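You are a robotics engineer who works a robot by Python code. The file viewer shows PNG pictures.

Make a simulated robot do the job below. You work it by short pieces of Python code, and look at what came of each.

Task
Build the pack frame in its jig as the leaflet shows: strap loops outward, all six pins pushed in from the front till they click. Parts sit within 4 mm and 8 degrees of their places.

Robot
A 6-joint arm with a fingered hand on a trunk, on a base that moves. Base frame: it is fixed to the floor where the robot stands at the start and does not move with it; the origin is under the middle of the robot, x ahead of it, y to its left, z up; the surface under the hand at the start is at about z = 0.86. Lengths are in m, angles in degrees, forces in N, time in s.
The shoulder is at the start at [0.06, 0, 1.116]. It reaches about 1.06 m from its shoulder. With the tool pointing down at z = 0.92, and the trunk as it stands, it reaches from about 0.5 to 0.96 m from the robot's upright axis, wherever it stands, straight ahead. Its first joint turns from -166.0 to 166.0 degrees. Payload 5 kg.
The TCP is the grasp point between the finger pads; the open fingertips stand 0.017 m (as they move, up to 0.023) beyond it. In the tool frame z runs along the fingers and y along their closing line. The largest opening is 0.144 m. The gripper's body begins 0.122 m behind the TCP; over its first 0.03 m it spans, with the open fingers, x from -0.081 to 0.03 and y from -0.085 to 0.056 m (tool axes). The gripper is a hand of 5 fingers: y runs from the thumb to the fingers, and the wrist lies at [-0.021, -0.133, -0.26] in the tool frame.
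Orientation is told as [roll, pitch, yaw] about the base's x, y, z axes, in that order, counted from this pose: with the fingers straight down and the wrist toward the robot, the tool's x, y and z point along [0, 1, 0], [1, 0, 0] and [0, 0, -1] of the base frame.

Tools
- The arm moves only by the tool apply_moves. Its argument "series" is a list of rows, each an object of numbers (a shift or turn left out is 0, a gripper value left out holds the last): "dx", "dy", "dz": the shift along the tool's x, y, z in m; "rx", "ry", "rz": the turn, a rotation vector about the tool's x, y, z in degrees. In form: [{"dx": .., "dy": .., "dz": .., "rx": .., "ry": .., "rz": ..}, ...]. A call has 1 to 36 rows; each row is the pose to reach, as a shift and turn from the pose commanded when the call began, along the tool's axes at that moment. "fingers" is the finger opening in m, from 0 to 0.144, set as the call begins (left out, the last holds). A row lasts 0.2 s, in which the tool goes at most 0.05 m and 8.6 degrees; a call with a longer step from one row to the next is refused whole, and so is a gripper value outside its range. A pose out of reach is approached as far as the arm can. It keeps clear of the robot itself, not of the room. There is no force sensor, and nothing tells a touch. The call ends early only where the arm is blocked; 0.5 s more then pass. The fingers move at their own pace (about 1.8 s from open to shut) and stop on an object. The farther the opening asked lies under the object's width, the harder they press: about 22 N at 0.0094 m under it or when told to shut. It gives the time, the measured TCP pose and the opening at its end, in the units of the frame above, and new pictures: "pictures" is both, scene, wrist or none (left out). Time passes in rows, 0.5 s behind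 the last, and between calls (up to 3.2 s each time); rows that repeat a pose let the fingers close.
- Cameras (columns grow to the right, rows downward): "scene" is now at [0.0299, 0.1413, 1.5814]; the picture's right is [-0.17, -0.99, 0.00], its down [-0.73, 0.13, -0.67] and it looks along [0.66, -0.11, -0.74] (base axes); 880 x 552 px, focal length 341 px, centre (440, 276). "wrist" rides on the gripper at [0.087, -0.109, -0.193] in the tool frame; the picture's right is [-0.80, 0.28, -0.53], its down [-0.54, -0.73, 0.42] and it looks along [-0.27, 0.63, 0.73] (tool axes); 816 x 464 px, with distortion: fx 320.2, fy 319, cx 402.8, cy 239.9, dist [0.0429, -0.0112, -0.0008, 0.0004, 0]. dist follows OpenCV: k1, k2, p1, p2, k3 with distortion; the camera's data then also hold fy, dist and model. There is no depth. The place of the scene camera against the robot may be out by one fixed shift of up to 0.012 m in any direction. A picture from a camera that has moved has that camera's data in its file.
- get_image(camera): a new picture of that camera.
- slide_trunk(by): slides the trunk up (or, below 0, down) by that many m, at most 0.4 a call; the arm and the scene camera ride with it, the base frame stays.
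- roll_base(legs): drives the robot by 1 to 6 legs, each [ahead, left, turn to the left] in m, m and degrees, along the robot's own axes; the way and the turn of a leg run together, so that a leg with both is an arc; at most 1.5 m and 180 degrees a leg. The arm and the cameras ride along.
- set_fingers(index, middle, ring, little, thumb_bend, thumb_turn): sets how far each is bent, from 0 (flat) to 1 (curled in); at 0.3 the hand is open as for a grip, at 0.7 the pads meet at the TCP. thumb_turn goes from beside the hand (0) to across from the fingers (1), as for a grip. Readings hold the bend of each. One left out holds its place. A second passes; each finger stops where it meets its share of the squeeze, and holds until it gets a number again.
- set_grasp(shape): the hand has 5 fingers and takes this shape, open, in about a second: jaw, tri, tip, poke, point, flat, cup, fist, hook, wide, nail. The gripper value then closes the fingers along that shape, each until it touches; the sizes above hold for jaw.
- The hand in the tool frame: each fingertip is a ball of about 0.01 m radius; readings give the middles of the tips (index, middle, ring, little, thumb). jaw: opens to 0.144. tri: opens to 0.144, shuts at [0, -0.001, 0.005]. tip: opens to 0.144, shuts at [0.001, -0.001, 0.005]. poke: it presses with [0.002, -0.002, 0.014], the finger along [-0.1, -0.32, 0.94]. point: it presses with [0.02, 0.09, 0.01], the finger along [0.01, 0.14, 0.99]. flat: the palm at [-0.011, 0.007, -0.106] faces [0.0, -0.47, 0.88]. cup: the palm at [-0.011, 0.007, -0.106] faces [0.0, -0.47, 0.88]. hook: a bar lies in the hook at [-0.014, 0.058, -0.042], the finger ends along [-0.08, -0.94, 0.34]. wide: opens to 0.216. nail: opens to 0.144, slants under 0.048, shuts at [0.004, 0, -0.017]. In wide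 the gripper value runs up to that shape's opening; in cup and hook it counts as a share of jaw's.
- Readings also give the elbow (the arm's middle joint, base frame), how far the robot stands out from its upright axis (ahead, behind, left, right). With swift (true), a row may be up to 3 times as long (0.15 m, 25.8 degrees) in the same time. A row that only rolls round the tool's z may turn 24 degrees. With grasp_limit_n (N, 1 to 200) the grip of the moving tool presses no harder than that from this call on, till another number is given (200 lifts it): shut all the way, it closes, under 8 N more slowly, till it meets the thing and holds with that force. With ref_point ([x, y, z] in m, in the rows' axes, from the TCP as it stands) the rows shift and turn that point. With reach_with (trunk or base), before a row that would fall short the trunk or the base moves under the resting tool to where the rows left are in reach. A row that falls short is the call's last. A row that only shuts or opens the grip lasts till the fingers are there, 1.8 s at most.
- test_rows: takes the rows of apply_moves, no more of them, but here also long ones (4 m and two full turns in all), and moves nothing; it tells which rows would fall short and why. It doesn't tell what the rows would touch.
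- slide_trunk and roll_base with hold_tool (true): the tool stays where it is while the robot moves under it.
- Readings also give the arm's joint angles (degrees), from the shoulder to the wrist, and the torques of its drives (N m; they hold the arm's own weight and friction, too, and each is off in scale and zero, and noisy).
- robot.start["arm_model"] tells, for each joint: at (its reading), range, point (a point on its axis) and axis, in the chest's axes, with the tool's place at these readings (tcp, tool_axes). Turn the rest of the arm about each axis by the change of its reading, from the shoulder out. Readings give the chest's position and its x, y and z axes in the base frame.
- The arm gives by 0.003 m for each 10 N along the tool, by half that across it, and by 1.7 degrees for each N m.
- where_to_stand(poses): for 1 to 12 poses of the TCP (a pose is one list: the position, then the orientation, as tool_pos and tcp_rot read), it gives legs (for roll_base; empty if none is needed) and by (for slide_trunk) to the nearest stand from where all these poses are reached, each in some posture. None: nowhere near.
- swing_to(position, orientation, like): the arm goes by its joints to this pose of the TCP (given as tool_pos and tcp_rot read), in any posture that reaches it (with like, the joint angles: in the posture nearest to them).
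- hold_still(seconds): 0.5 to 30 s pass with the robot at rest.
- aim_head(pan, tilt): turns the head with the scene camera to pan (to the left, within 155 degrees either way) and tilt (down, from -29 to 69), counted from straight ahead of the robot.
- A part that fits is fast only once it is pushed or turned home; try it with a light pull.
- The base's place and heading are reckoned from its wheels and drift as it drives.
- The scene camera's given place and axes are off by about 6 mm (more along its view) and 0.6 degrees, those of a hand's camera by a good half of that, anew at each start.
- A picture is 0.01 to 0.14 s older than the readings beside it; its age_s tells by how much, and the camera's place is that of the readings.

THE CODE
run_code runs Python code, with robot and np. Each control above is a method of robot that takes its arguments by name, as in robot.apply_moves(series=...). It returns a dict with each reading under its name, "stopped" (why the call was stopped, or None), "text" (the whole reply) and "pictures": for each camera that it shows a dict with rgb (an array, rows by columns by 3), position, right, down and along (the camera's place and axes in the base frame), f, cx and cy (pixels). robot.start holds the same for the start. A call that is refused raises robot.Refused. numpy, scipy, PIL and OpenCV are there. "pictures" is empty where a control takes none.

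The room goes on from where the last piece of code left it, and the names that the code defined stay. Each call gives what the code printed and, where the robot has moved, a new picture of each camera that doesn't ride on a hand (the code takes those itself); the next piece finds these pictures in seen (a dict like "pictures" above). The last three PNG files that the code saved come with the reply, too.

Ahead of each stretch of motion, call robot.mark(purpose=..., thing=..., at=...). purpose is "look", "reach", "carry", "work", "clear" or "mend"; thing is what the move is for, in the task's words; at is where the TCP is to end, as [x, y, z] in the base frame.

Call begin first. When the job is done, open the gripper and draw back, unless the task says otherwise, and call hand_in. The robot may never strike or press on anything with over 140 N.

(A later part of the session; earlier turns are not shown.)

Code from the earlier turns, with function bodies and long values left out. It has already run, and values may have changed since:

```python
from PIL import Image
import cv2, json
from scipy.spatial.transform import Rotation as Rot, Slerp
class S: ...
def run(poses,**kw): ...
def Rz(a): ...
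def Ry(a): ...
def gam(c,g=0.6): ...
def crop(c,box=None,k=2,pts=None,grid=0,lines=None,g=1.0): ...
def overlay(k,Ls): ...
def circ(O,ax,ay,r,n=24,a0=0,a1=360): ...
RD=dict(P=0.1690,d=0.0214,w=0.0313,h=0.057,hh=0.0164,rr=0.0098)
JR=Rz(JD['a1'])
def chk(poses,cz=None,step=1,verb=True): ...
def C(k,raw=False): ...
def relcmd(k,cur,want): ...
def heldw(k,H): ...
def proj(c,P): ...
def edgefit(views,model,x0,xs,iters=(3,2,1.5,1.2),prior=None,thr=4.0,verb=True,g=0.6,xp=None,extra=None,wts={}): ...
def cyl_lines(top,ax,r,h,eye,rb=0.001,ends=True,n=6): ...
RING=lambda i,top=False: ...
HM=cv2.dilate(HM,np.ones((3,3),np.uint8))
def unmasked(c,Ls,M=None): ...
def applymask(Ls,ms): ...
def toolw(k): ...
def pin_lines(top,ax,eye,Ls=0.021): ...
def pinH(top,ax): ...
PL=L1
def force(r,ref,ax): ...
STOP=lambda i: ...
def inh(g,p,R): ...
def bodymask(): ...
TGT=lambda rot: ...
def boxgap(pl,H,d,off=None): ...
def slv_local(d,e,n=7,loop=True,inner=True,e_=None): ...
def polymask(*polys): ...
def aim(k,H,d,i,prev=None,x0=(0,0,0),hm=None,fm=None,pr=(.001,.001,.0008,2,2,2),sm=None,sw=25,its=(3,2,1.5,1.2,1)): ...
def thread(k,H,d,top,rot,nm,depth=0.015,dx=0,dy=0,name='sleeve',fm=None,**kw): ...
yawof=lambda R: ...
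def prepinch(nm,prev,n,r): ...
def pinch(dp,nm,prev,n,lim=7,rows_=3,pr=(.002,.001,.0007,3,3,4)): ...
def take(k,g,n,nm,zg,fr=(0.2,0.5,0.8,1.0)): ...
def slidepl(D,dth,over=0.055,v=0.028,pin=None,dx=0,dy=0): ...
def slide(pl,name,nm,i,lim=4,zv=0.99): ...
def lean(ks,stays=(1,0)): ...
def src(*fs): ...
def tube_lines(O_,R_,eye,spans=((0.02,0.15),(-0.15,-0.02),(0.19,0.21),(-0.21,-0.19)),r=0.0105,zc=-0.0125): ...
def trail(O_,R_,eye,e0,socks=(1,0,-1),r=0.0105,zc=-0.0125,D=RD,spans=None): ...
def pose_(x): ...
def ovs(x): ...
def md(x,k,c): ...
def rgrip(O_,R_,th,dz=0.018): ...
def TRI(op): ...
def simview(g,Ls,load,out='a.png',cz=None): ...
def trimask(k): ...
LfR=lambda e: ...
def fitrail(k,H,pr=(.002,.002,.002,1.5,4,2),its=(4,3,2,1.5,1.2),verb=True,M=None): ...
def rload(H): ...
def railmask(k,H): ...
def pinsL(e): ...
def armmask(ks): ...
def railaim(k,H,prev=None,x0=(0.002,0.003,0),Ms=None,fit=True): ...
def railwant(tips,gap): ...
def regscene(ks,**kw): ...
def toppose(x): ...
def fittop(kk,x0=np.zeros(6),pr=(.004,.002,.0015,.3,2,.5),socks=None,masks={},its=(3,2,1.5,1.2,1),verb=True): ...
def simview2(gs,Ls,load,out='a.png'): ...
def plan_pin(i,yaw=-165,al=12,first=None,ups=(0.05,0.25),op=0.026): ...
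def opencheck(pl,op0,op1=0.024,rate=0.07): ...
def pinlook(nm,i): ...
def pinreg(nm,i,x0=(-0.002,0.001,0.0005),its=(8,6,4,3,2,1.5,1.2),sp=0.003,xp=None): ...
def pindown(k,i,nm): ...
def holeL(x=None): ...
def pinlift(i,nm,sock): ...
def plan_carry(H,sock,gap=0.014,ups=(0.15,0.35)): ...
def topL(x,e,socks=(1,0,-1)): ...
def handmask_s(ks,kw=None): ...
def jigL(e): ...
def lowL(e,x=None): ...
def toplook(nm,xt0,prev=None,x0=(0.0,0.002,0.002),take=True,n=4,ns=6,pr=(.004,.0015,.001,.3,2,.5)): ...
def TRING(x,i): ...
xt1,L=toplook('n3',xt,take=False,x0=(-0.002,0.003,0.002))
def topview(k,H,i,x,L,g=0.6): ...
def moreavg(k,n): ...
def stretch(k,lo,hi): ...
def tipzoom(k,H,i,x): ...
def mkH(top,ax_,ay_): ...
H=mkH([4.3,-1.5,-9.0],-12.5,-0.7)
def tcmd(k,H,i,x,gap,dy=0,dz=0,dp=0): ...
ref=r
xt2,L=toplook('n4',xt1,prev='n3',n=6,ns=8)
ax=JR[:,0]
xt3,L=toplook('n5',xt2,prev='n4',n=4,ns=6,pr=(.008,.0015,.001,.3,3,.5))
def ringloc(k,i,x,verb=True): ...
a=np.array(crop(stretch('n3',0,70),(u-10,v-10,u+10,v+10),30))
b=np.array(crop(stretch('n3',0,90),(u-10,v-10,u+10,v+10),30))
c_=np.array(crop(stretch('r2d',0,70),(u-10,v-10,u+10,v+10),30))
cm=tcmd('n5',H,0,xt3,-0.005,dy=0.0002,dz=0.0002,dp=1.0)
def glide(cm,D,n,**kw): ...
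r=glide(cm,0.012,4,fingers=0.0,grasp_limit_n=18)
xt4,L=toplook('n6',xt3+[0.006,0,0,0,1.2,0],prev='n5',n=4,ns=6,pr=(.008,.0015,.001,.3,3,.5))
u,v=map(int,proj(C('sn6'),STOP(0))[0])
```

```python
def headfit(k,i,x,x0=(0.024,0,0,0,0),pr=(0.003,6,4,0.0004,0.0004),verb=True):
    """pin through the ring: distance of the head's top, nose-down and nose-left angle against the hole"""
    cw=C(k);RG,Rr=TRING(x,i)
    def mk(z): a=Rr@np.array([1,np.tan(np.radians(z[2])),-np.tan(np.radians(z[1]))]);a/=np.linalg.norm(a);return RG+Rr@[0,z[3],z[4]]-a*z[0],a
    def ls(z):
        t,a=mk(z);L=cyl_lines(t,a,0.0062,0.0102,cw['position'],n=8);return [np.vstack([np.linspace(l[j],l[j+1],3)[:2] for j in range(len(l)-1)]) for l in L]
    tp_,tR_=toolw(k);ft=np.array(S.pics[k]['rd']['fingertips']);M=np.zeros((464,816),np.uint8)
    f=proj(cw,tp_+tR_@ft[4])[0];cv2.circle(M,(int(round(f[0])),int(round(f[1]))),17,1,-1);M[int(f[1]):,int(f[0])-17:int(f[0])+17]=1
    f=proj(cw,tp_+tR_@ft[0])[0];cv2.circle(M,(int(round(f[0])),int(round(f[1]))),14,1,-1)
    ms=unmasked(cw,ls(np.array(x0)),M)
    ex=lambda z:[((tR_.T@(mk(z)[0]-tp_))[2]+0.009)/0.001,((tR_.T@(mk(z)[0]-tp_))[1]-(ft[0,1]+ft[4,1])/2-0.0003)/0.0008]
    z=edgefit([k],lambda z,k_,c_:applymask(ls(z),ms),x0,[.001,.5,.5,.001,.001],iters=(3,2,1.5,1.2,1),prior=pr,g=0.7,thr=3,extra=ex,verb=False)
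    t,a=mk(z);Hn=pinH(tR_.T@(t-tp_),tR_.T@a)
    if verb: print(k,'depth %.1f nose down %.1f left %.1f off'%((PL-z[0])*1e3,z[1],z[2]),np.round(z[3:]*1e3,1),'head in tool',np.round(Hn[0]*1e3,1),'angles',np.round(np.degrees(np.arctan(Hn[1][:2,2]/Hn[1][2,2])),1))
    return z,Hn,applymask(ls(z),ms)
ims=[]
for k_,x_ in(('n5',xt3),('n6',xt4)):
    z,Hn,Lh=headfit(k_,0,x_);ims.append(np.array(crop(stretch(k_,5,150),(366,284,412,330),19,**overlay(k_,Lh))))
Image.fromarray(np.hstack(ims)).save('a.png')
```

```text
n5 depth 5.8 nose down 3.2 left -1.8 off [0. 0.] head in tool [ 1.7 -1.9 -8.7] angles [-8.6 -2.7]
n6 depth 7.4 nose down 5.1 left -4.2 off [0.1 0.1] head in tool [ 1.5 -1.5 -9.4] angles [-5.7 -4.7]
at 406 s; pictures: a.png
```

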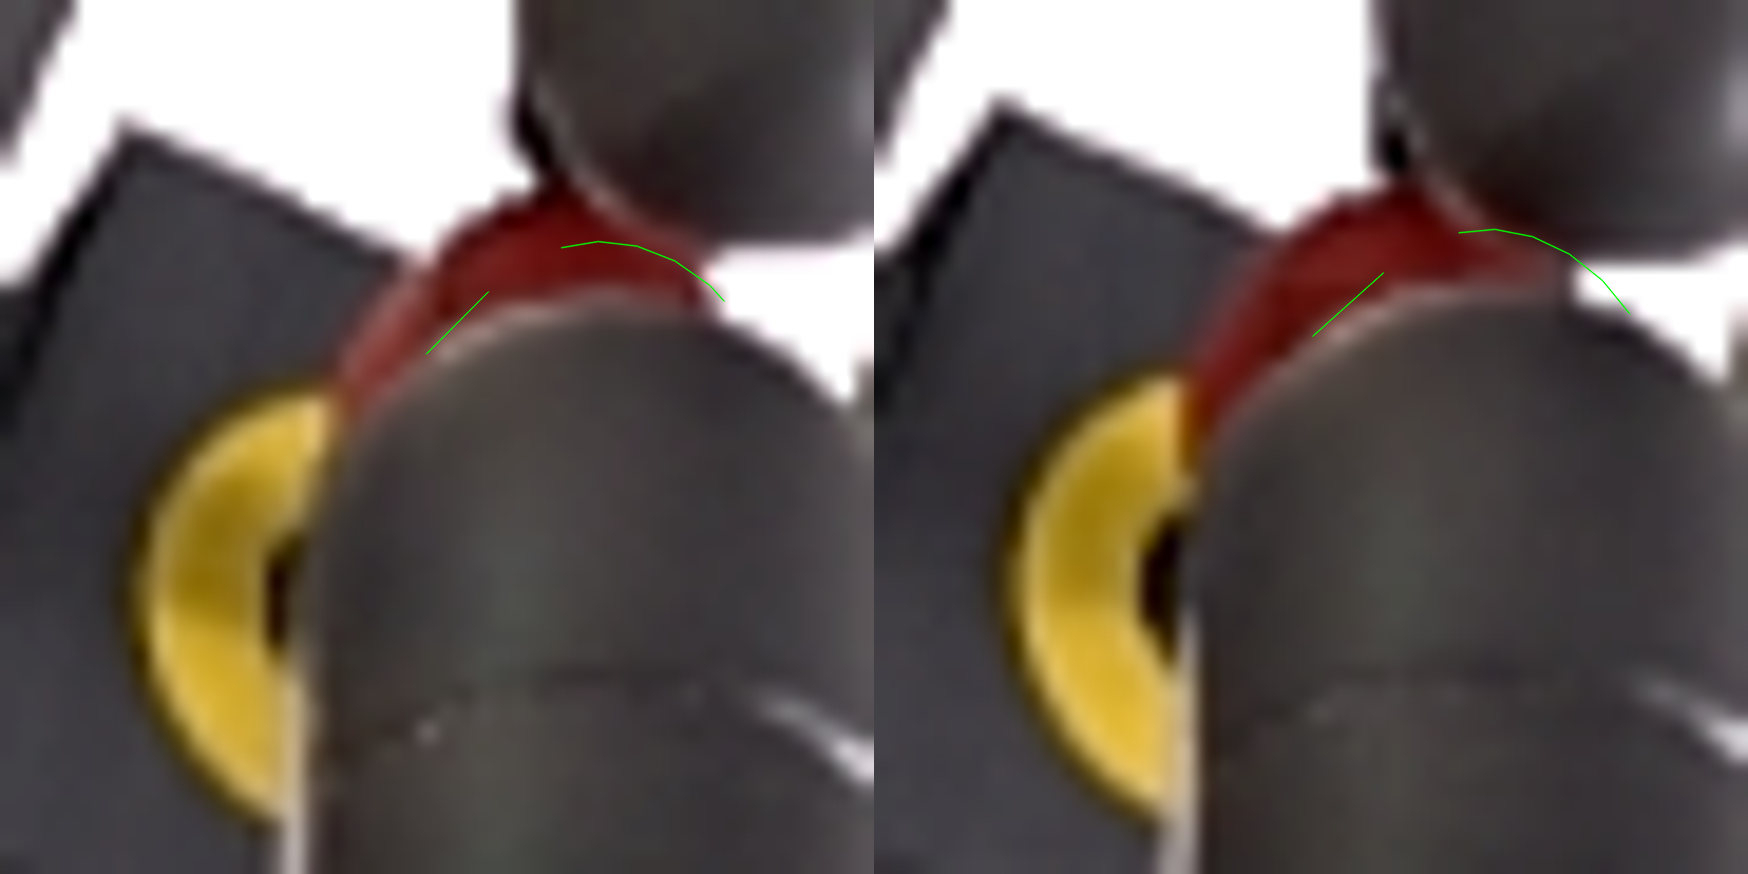

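```python
ims=[]
for k_,x_,x0_ in(('n5',xt3,(0.0255,-3,-3,0,0)),('n6',xt4,(0.0235,-6,-4.5,0,0))):
    z,Hn,Lh=headfit(k_,0,x_,x0=x0_);p,R=heldw(k_,Hn);ims.append(np.array(crop(stretch(k_,5,150),(366,284,412,330),19,**overlay(k_,pin_lines(p,R[:,2],C(k_)['position'])))))
Image.fromarray(np.hstack(ims)).save('a.png')
ims=[np.array(crop(stretch(s,5,150),(366,284,412,330),9.5)) for s in ('p5','p6','p7','p8','q3','q4','q4b','m4','r4','r5','r6','r7')]
Image.fromarray(np.vstack([np.hstack(ims[i:i+4]) for i in range(0,12,4)])).save('b.png')
```

```text
n5 depth 4.8 nose down -4.7 left -2.6 off [-0.  -0.1] head in tool [ 5.4 -1.6 -8.9] angles [-16.5  -3.6]
n6 depth 7.0 nose down -3.9 left -5.0 off [0. 0.] head in tool [ 5.2 -1.2 -9.1] angles [-14.8  -5.7]
at 406 s; pictures: a.png, b.png
```

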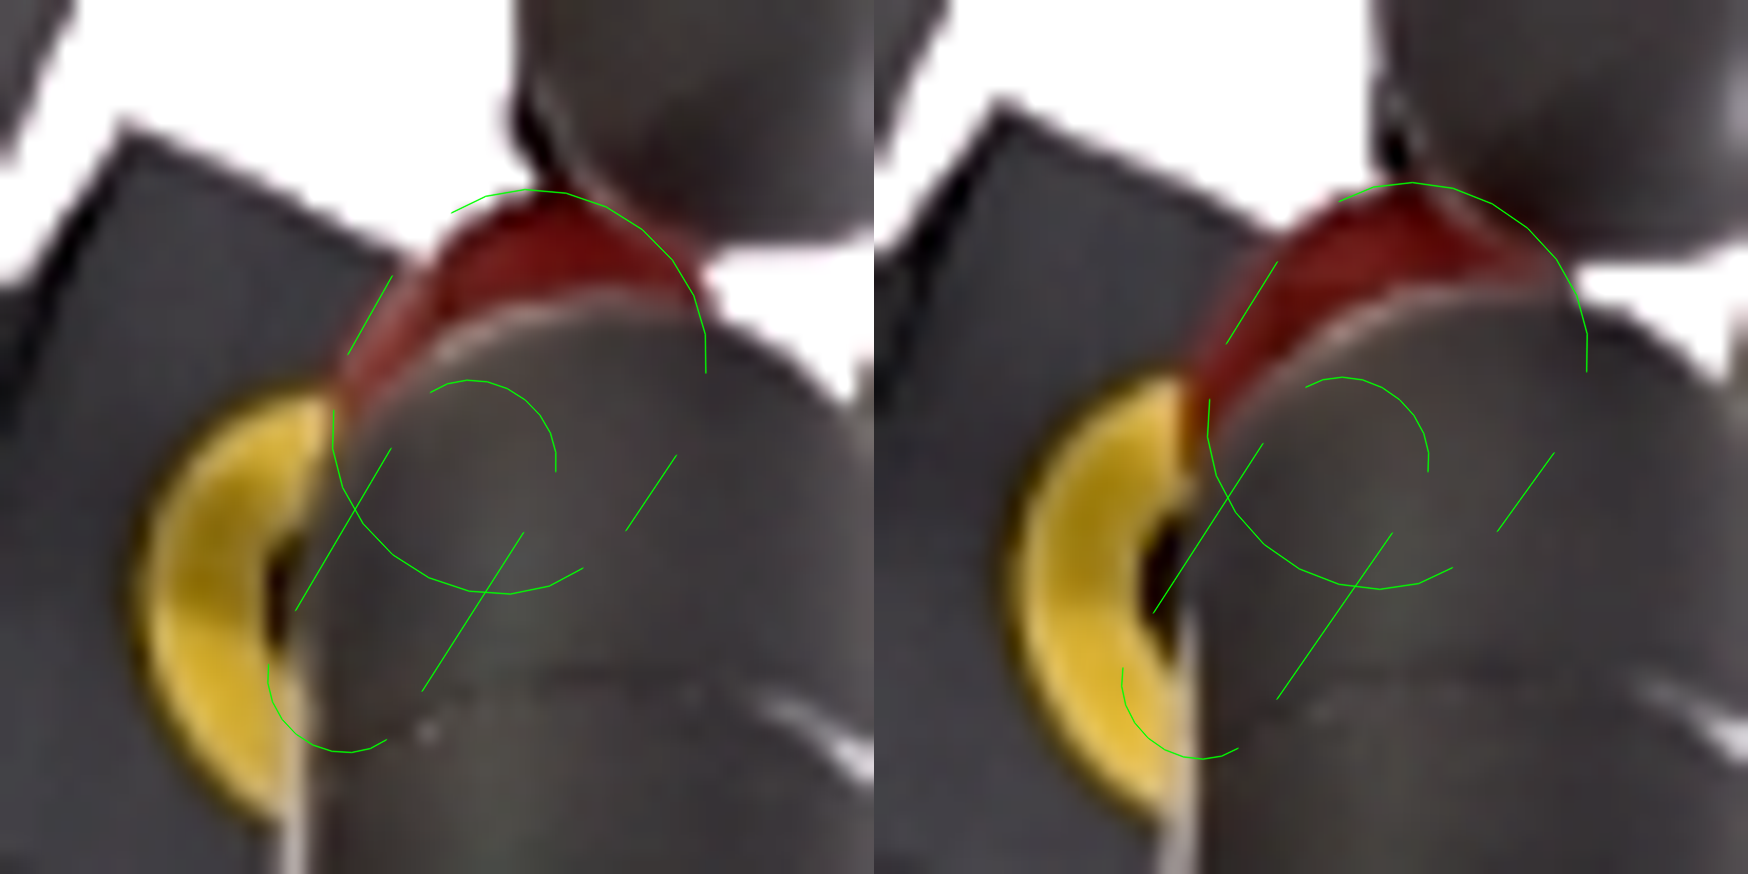

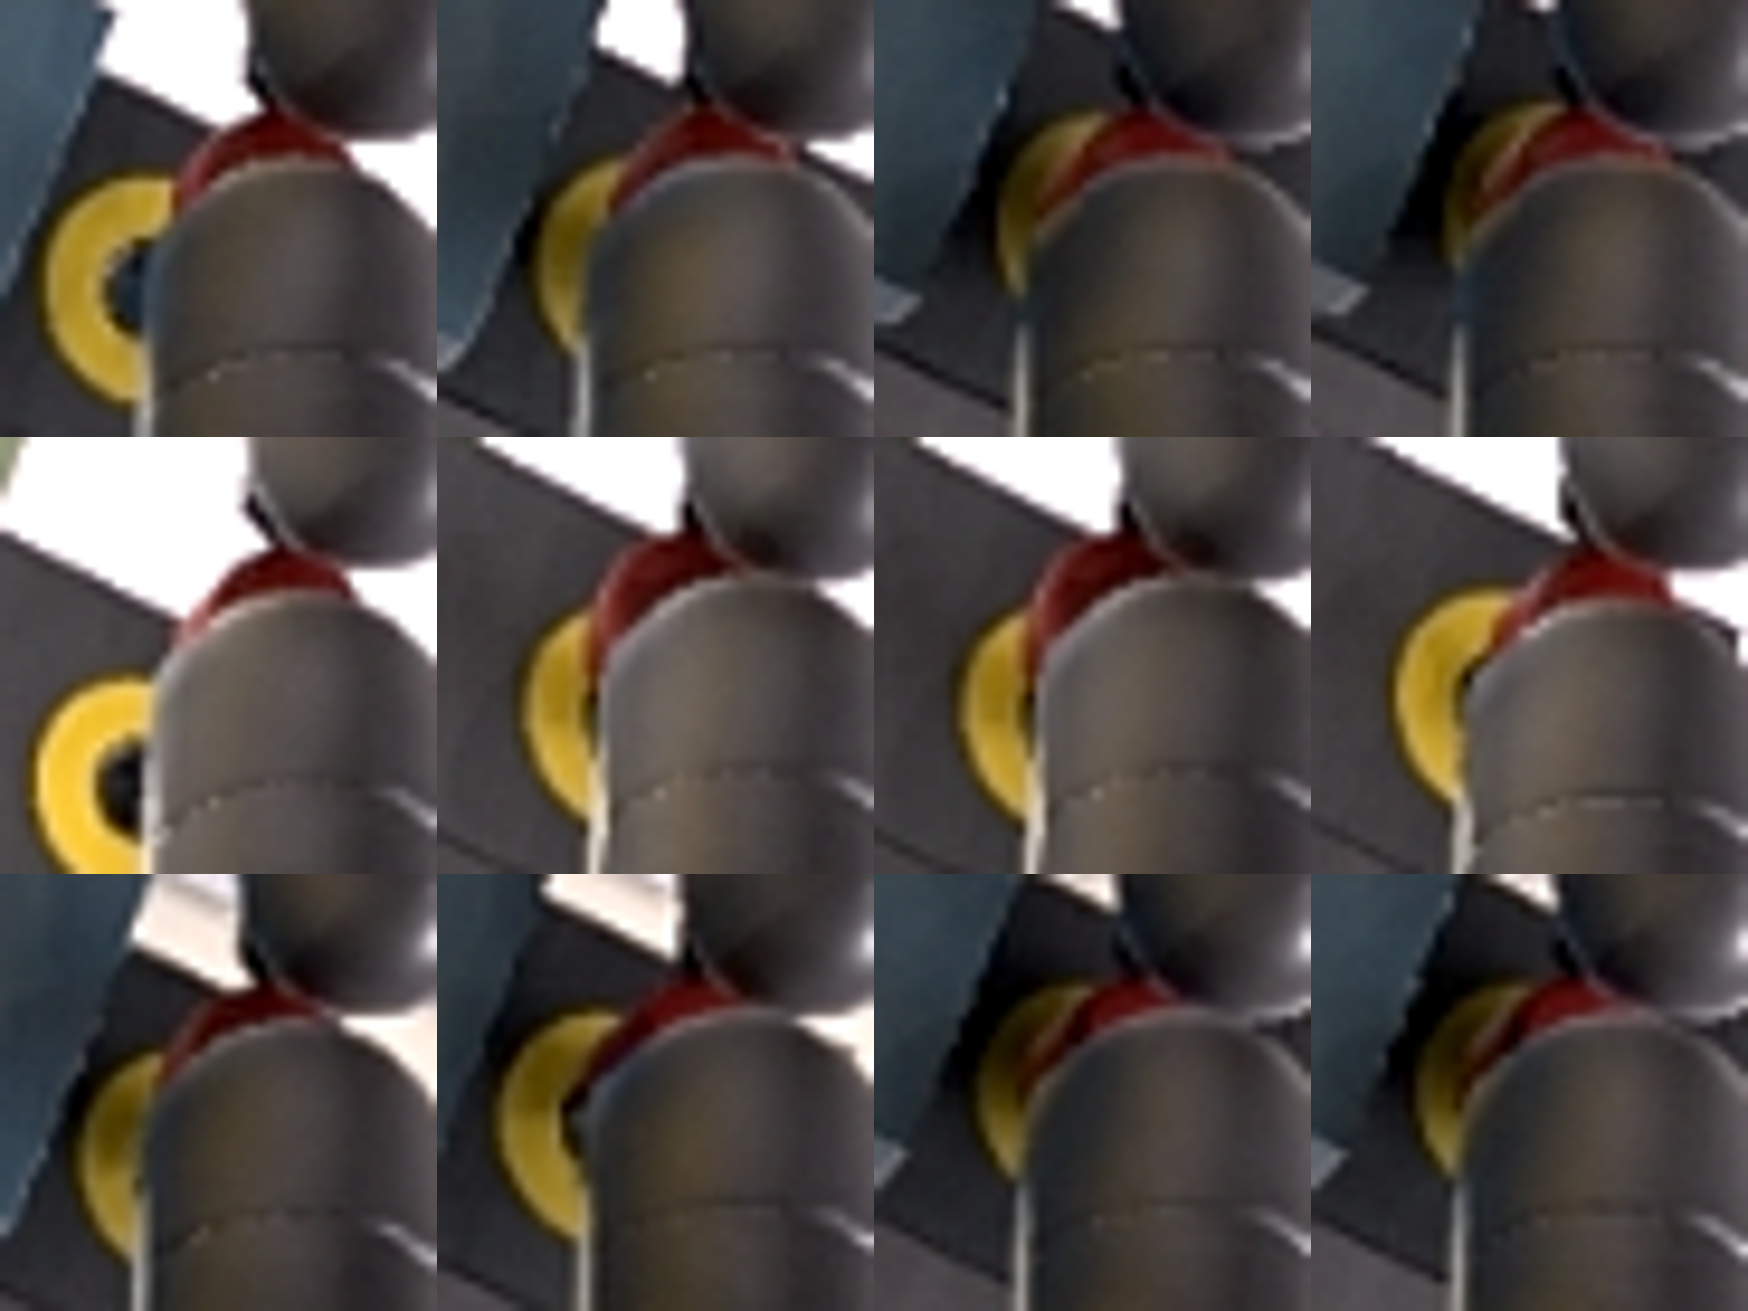

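```python
def about(k,i,x,dp,dyaw,dy,dz):
    rg,Rr=TRING(x,i);D=JR@Rz(dyaw)@Ry(dp)@JR.T;return relcmd(k,(rg,np.eye(3)),(rg+JR@[0,dy,dz],D))
cm=about('n6',0,xt4,3.5,1.5,-0.0012,0.0009);print(np.round(JR.T@(cm[0]-S.p)*1e3,1))
ax=JR@Ry(3.5)@np.array([1.,0,0])
r=glide(cm,0.006,3);print('F %.1f'%force(r,ref,ax)[0],r['fingertips'][::4])
def status(nm,prev,x,i,x0):
    xt_,L=toplook(nm,x,prev=prev,n=4,ns=5,pr=(.006,.002,.001,.3,2,.5));p,R=heldw(nm,H);rg,Rr=TRING(xt_,i)
    print('by H: head vs axis',np.round(Rr.T@(p-rg)*1e3,1),'tip',np.round(Rr.T@(p+R[:,2]*PL-rg)*1e3,1),'axis',np.round(Rr.T@R[:,2],3))
    u,v=proj(C('s'+nm),rg)[0];Lp=pin_lines(p,R[:,2],C(nm)['position'])
    ims=[crop(stretch(nm,5,150),(366,284,412,330),13),crop(stretch(nm,5,150),(366,284,412,330),13,**overlay(nm,Lp)),crop(gam(S.pics['s'+nm],0.7),(int(u)-23,int(v)-23,int(u)+23,int(v)+23),13)]
    Image.fromarray(np.hstack([np.array(m)[:598,:598] for m in ims])).save('a.png');return xt_
xt5=status('n7','n6',xt4,0,None)
```

```text
[ 0.1 -1.5  1.7]
t 407.4 stop None pos [0.6187 0.2923 1.1285] rpy [-71.8, -0.1, 87.3] err mm [ 1.9 -2.5  4.1] deg [ 0.02 -0.06 -0.37] open 0.002 q [67.2, 27.2, 0.0, 104.3, 34.7, 110.1, 112.4] tq [-2.54, -26.24, -0.27, -14.05, 2.79, 3.48, -0.13]
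F 4.9 [[0.0052, 0.0107, -0.0148], [0.0032, -0.0146, -0.0171]]
n7 scores [16.8 16.6 16.6 16.5 10.1] x [-2.62  3.63 -0.58  0.04  0.02  0.06]
top rail [16.84 -3.85 -0.31  0.01  4.18 -0.06]
by H: head vs axis [-20.    0.5   1.3] tip [10.7  1.2  0.5] axis [ 0.999  0.022 -0.027]
at 407 s; pictures: scene, a.png
```

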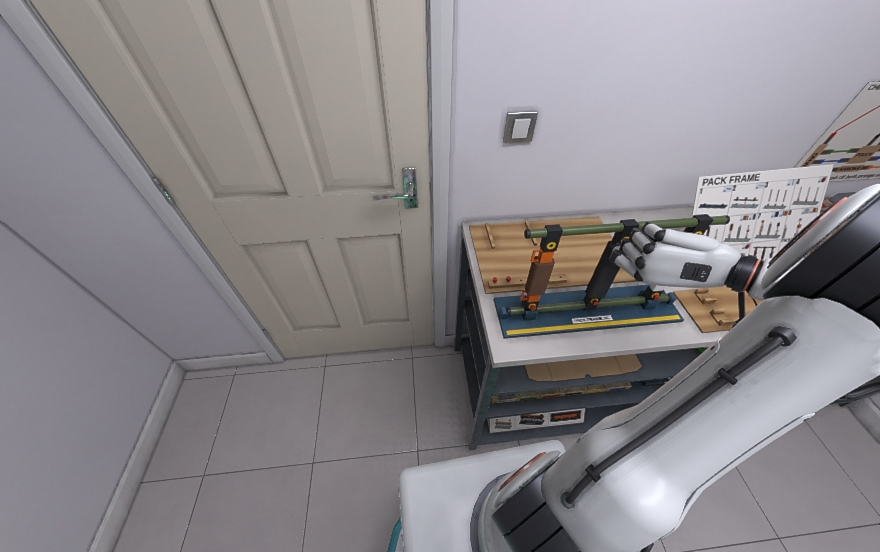

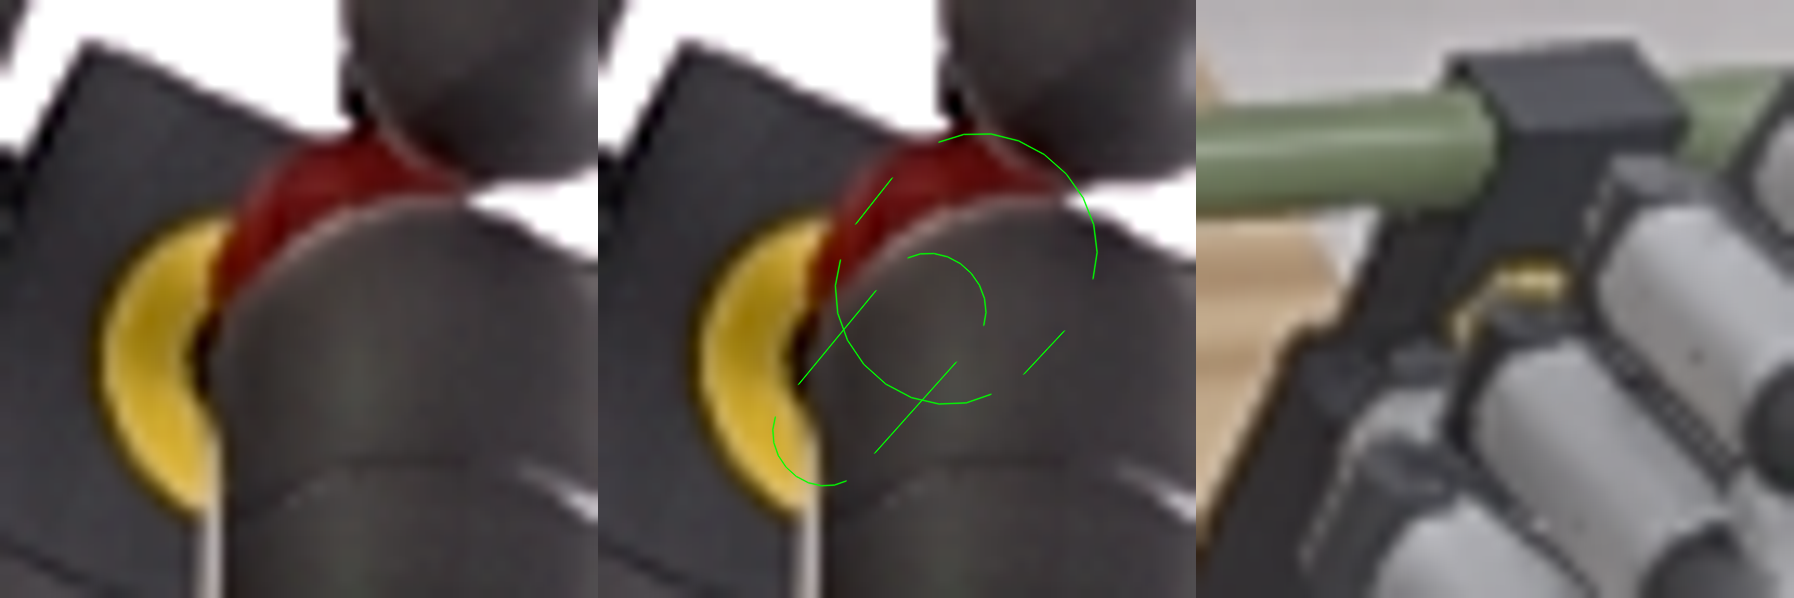

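```python
ax=JR@Ry(4.3)@np.array([1.,0,0])
r=glide((S.p+JR@[0,-0.0003,-0.0012],S.R),0.009,4);print('F %.1f'%force(r,ref,ax)[0],r['fingertips'][::4])
xt6=status('n8','n7',xt5,0,None)
```

```text
t 408.6 stop None pos [0.6257 0.2915 1.1275] rpy [-71.8, -0.1, 87.2] err mm [-0.  -2.3  5. ] deg [ 0.02 -0.06 -0.47] open 0.0023 q [66.6, 27.7, 0.0, 103.7, 35.6, 109.3, 113.0] tq [-3.62, -26.2, -0.26, -13.59, 2.68, 3.36, -0.02]
F 5.6 [[0.0052, 0.0107, -0.0148], [0.0025, -0.0139, -0.0182]]
n8 scores [15.7 15.4 15.4 15.3  9.2] x [0.57 3.5  0.51 0.03 0.03 0.05]
top rail [18.94 -4.28 -1.    0.02  4.76 -0.05]
by H: head vs axis [-13.7   1.2   0.2] tip [17.   1.9 -0.3] axis [ 1.     0.021 -0.017]
at 409 s; pictures: scene, a.png
```

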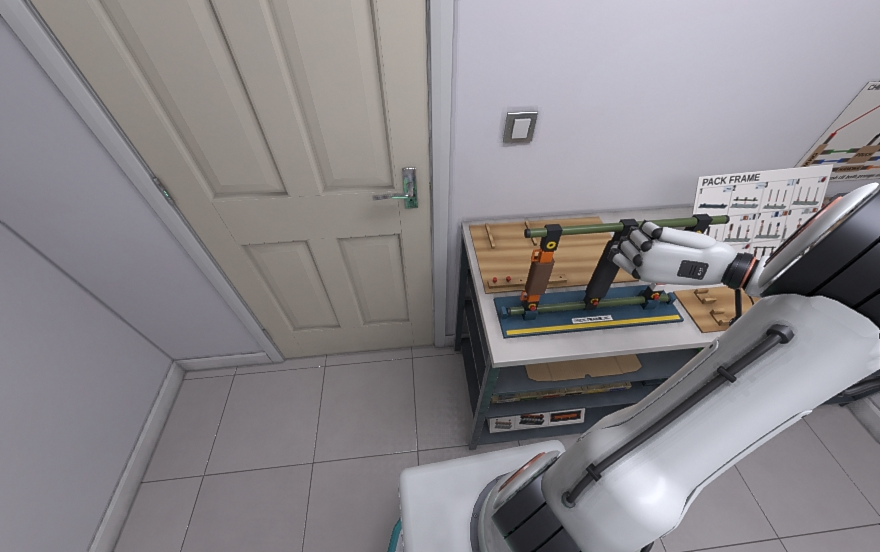

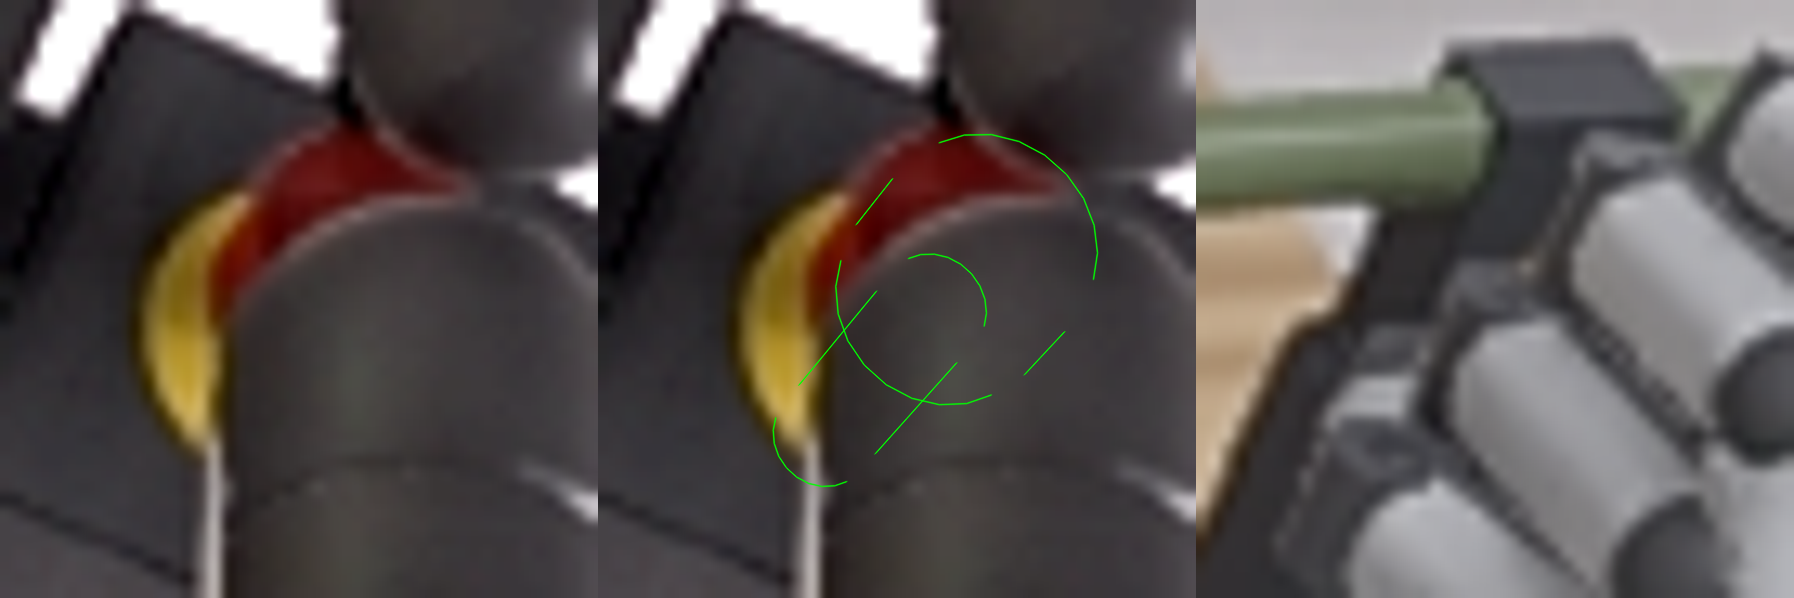

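```python
ax=JR@Ry(5.0)@np.array([1.,0,0])
r=glide((S.p+JR@[0,-0.0006,-0.0005],S.R),0.009,4,fingers=0.0,grasp_limit_n=20);print('F %.1f'%force(r,ref,ax)[0],r['fingertips'][::4])
xt7=status('n9','n8',xt6+[0.002,0,0,0,0.4,0],0,None)
Fs=[force(robot.get_image(camera='wrist'),ref,ax)[0] for _ in range(3)] if 'joint torques' in robot.get_image(camera='wrist') else None;print(Fs)
```

```text
t 409.9 stop None pos [0.6315 0.2916 1.1264] rpy [-71.8, -0.1, 87.2] err mm [-3.1 -0.9  5.2] deg [ 0.02 -0.06 -0.47] open 0.003 q [66.0, 28.4, 0.0, 102.8, 36.1, 108.9, 113.7] tq [-4.45, -23.86, -0.06, -14.19, 3.47, 2.34, -0.26]
F 10.0 [[0.0048, 0.0103, -0.0165], [0.0025, -0.0139, -0.0182]]
n9 scores [14.9 14.9 14.8  9.5  9.3] x [ 0.49  3.44 -0.8   0.02  0.1   0.15]
top rail [19.89 -4.57 -1.8  -0.03  5.13 -0.06]
by H: head vs axis [-8.3  1.4  0.1] tip [22.3  2.  -0.3] axis [ 1.     0.022 -0.013]
None
at 410 s; pictures: scene, a.png
```

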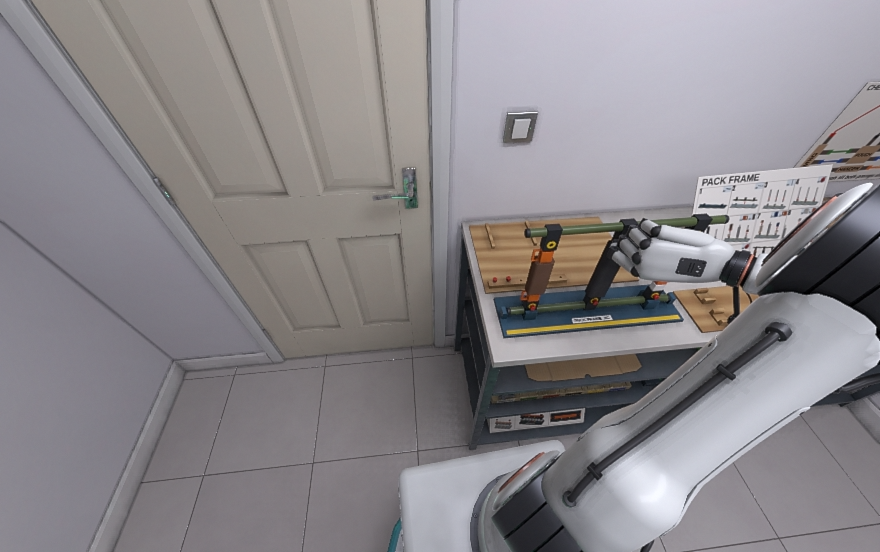

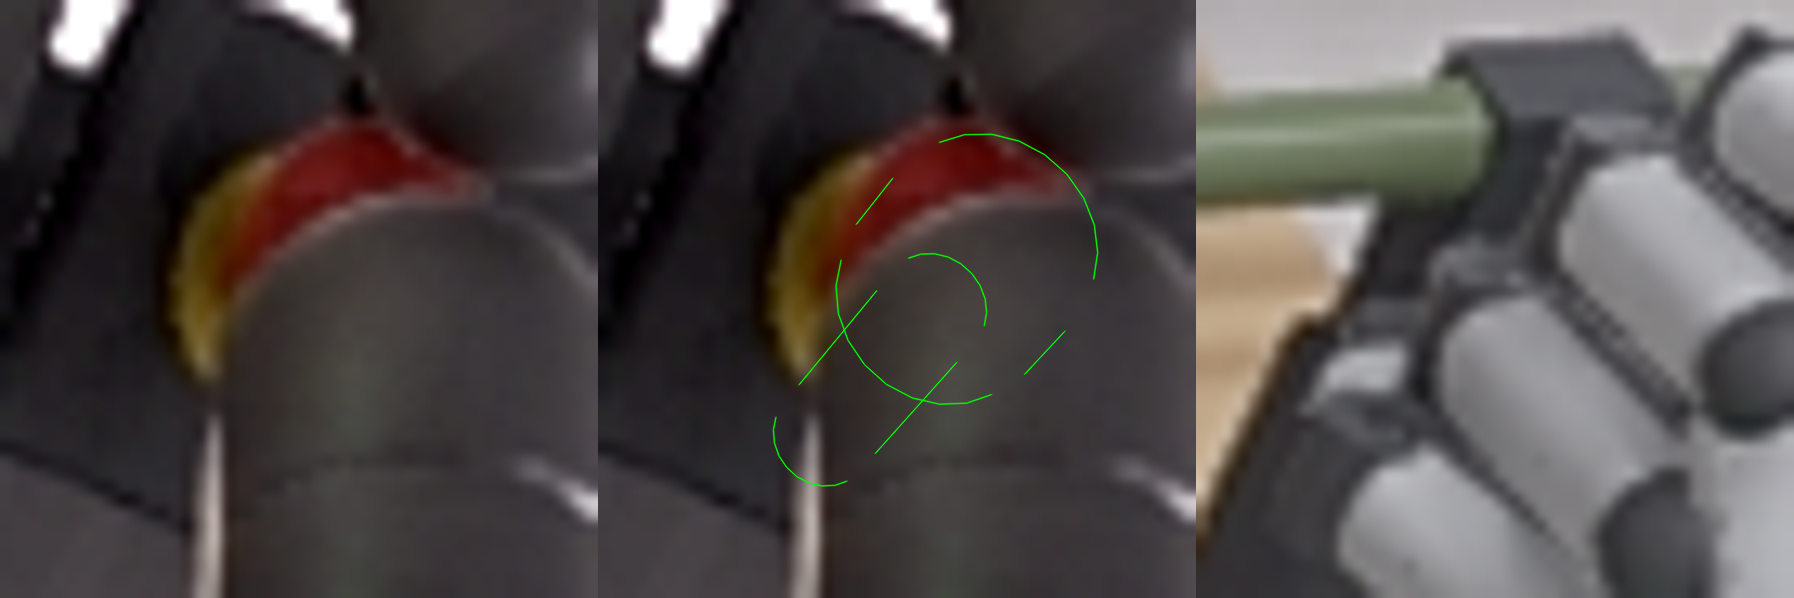

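```python
r=glide((S.p,S.R),0.0025,2);print('F %.1f'%force(r,ref,ax)[0],r['fingertips'][::4])
xt8=status('n10','n9',xt7,0,None)
ims=[np.array(crop(stretch(s,0,110),(370,286,408,324),12)) for s in ('p8','r7','n9','n10')]
Image.fromarray(np.hstack(ims)).save('b.png')
```

```text
t 410.4 stop None pos [0.6313 0.2915 1.1252] rpy [-71.7, -0.1, 87.2] err mm [-5.8 -0.8  4.2] deg [ 0.02  0.04 -0.47] open 0.0034 q [65.8, 28.4, 0.0, 102.7, 36.2, 108.8, 113.9] tq [-5.76, -25.04, 0.04, -14.68, 4.28, 2.9, -0.3]
F 14.4 [[0.0048, 0.0103, -0.0165], [0.0025, -0.0139, -0.0182]]
n10 scores [15.2 15.2 15.2 15.1  9.7] x [ 0.53  3.98  0.1  -0.02  0.05  0.13]
top rail [20.7  -4.5  -1.84  0.04  5.27 -0.09]
by H: head vs axis [-8.2  0.9  0.2] tip [22.5  1.6 -0.1] axis [ 1.     0.022 -0.012]
at 410 s; pictures: scene, a.png, b.png
```

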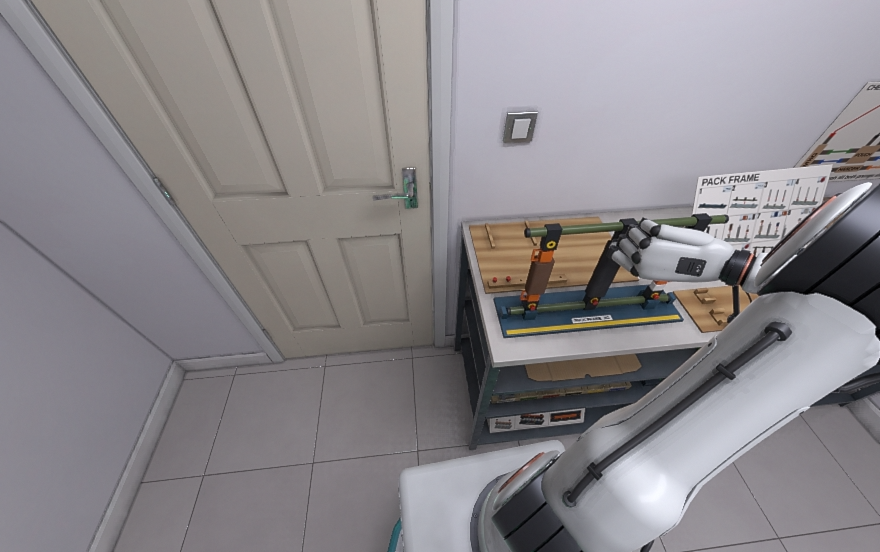

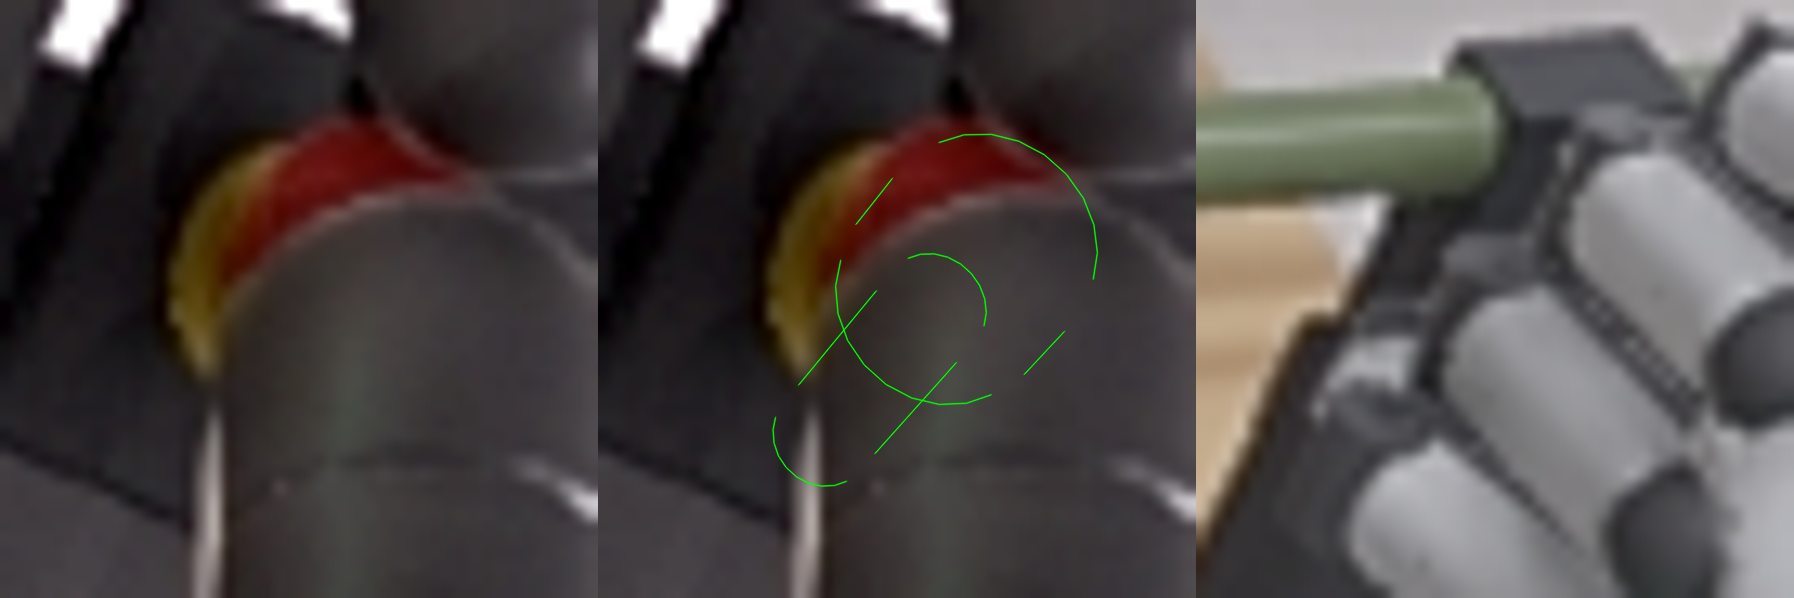

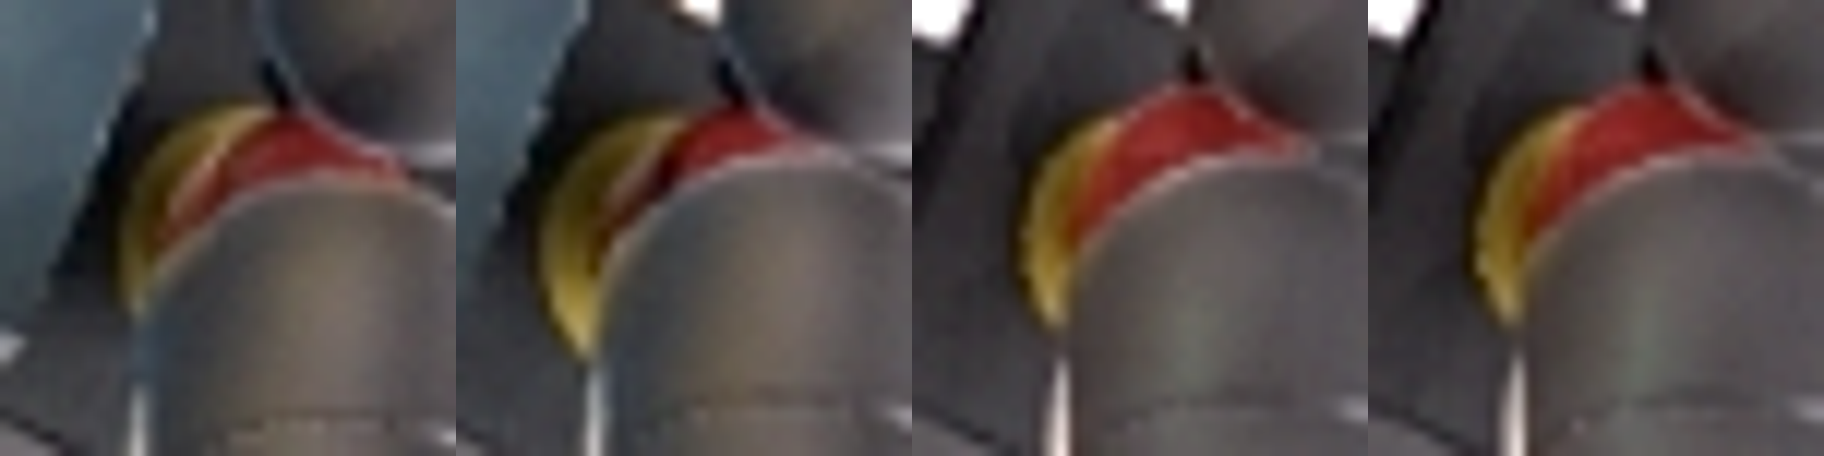

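```python
def pullcheck(kfree,i,xup,nm,dy=0.001,lim=4,dep=0.0222):
    cm=tcmd(kfree,H,i,xup,-dep,dy=dy,dp=0.5);p0,R0c=S.p.copy(),S.R.copy();rv=Rot.from_matrix(R0c.T@cm[1]).as_rotvec();print('to upright',np.round(JR.T@(cm[0]-p0)*1e3,1),np.round(np.degrees(rv),1))
    pl=[(p0+(cm[0]-p0)*f,R0c@Rot.from_rotvec(rv*max(0,(f-0.25)/0.75)).as_matrix()) for f in(0.15,0.35,0.58,0.8,1.0)]
    pl+=[(cm[0]-JR[:,0]*d,cm[1]@Rot.from_rotvec(rv*min(0.4,d/0.03)).as_matrix()) for d in(0.005,0.009,0.013,0.0165,0.02,0.024,0.029,0.036)]
    chk(pl);robot.mark(purpose='work',thing='pin',at=pl[-1][0].tolist())
    r=run(pl,fingers=0.0,grasp_limit_n=lim);print(r['fingertips'][::4],'F %.1f'%force(r,ref,JR[:,0])[0]);return r
def headview(nm,i,x,sw=14):
    rg,Rr=TRING(x,i);Lh=lambda k:cyl_lines(rg-Rr[:,0]*0.0102,Rr[:,0],0.0062,0.0102,C(k)['position'])+[circ(rg,Rr[:,1],Rr[:,2],RD['rr'])]
    u,v=map(int,proj(C('s'+nm),rg)[0]);bs=(u-sw,v-sw,u+sw,v+sw);u,v=map(int,proj(C(nm),rg)[0]);bw=(u-22,v-24,u+26,v+24)
    ims=[crop(S.pics[nm],bw,9.4,g=0.5),crop(S.pics[nm],bw,9.4,g=0.5,**overlay(nm,Lh(nm))),crop(S.pics['s'+nm],bs,225/sw,g=0.6),crop(S.pics['s'+nm],bs,225/sw,g=0.6,**overlay('s'+nm,Lh('s'+nm)))]
    Image.fromarray(np.hstack([np.array(m)[:448,:448] for m in ims])).save('a.png')
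xup=np.array([0.0003,-0.0008,-0.0003,0,0.4,0.15])
r=pullcheck('n4',0,xup,'n11')
xt9,L=toplook('n11',xup,prev='n4',n=4,ns=6,pr=(.008,.003,.001,.3,3,.5));headview('n11',0,xt9)
```

```text
to upright [-24.6   4.9   0.7] [ 1.3 -5.   0.3]
n 13 min margin 49 max dq 3 d 0.497..0.539 min q6 109 end [ 72.  27. 112.  33. 115.  98.]
t 413.4 stop None pos [0.5765 0.2997 1.1243] rpy [-78.8, 0.4, 85.4] err mm [-0.5 -2.3  2.6] deg [-0.44 -0.06 -0.44] open 0.0 q [72.5, 26.3, 0.0, 111.4, 33.7, 115.0, 98.8] tq [-1.8, -24.28, -0.15, -12.21, 1.81, 3.86, 0.09]
[[0.0058, 0.0067, -0.0163], [0.0031, -0.0106, -0.0176]] F 0.0
n11 scores [17.8 17.8 17.8 17.7 17.7] x [-0.2   2.94 -0.25  0.03  0.04  0.13]
top rail [ 2.01 -0.94 -0.88  0.01  1.    0.05]
at 413 s; pictures: scene, a.png
```

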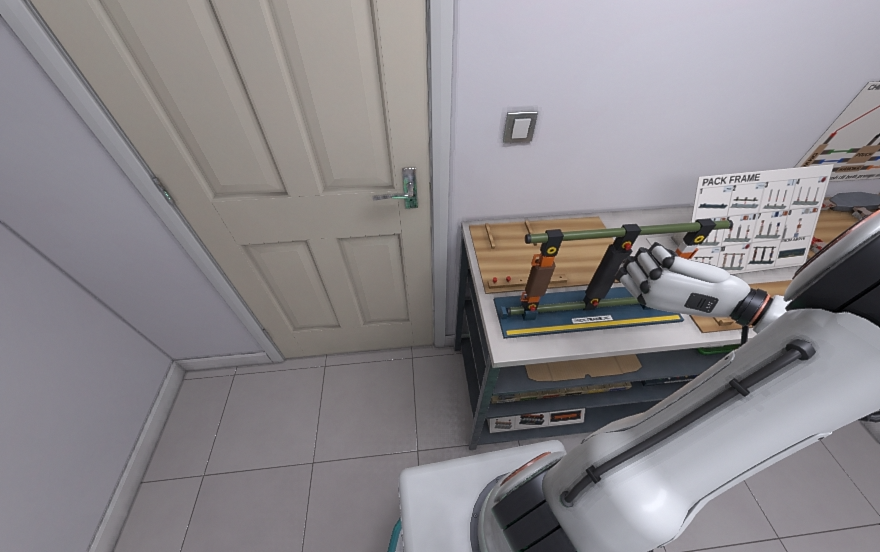

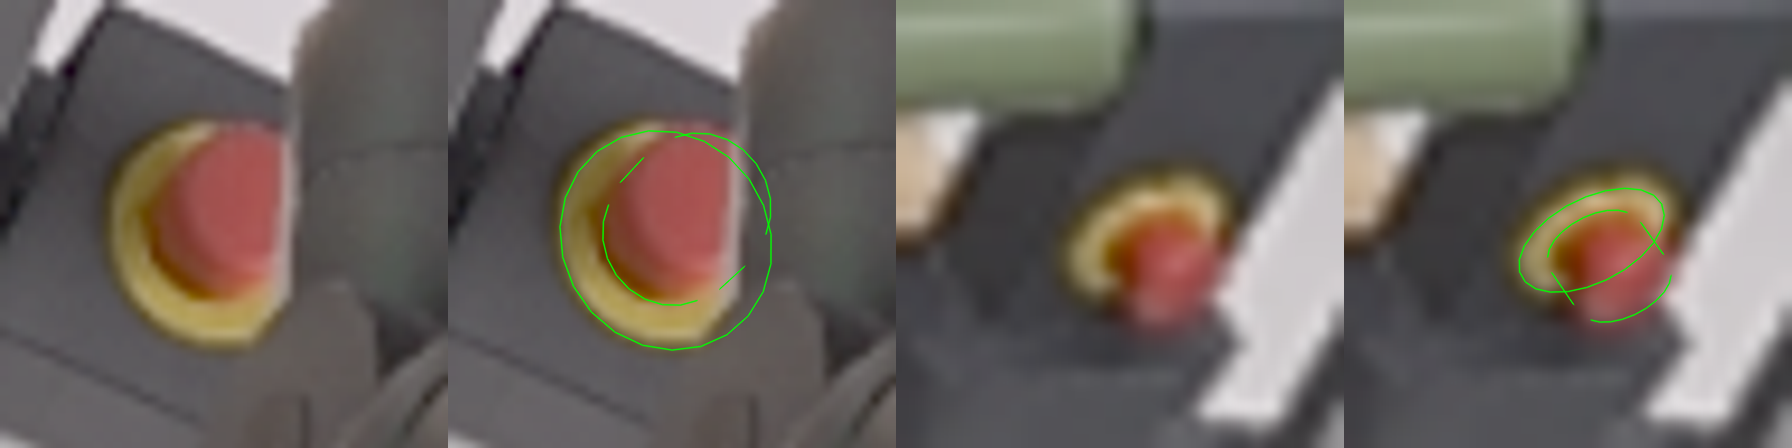

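```python
def protr(k,rg,Rr,mask=True,d0=0.0108):
    """joint fit of ring and head in one wrist picture; gives the head top's distance from the socket's face"""
    c=C(k);e=c['position']
    def ls(z):
        O_=rg+Rr@[0,z[1],z[2]];L=cyl_lines(O_-Rr[:,0]*z[0]+Rr@[0,z[3],z[4]],Rr[:,0],0.0062,0.0102,e,n=10)
        return [np.vstack([np.linspace(l[j],l[j+1],3)[:2] for j in range(len(l)-1)]) for l in L]+[circ(O_-Rr[:,0]*0.0003,Rr[:,1],Rr[:,2],RD['rr'],48)]
    z0=np.array([d0,0,0,0,0]);L0=ls(z0);M=np.zeros((464,816),np.uint8)
    if mask:
        tp_,tR_=toolw(k);ft=np.array(S.pics[k]['rd']['fingertips']);f=proj(c,tp_+tR_@ft[4])[0];M[int(f[1])-18:,int(f[0])-18:int(f[0])+19]=1
    ms=unmasked(c,L0,M);M2=M.copy();cv2.fillConvexPoly(M2,cv2.convexHull(np.round(proj(c,np.vstack(L0[:-1]))).astype(np.int32)),1);ms[-1]=unmasked(c,L0[-1:],cv2.dilate(M2,np.ones((3,3),np.uint8)))[0]
    z=edgefit([k],lambda z,k_,c_:applymask(ls(z),ms),z0,[.001]*5,iters=(2,1.5,1.2,1),prior=[.003,.002,.002,.00025,.00025],g=0.8,thr=3,verb=False)
    u,v=map(int,proj(c,rg)[0]);im=np.array(crop(S.pics[k],(u-22,v-24,u+26,v+24),9.4,g=0.5,**overlay(k,applymask(ls(z),ms))))[:448,:448]
    print(k,np.round(z*1e3,2));return im
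ims=[protr('n11',*TRING(xt9,0))]
for k_,i_ in(('p11',-1),('m7',0),('r8',1)):
    ims.append(protr(k_,RING(i_),JR))
Image.fromarray(np.hstack(ims)).save('a.png')
```

```text
n11 [ 8.72  0.47 -0.47  0.01 -0.13]
p11 [ 8.48  0.14  0.63 -0.04  0.  ]
m7 [ 8.97 -0.05  0.89  0.01 -0.09]
r8 [ 8.72 -0.08  0.58 -0.01 -0.05]
at 413 s; pictures: a.png
```

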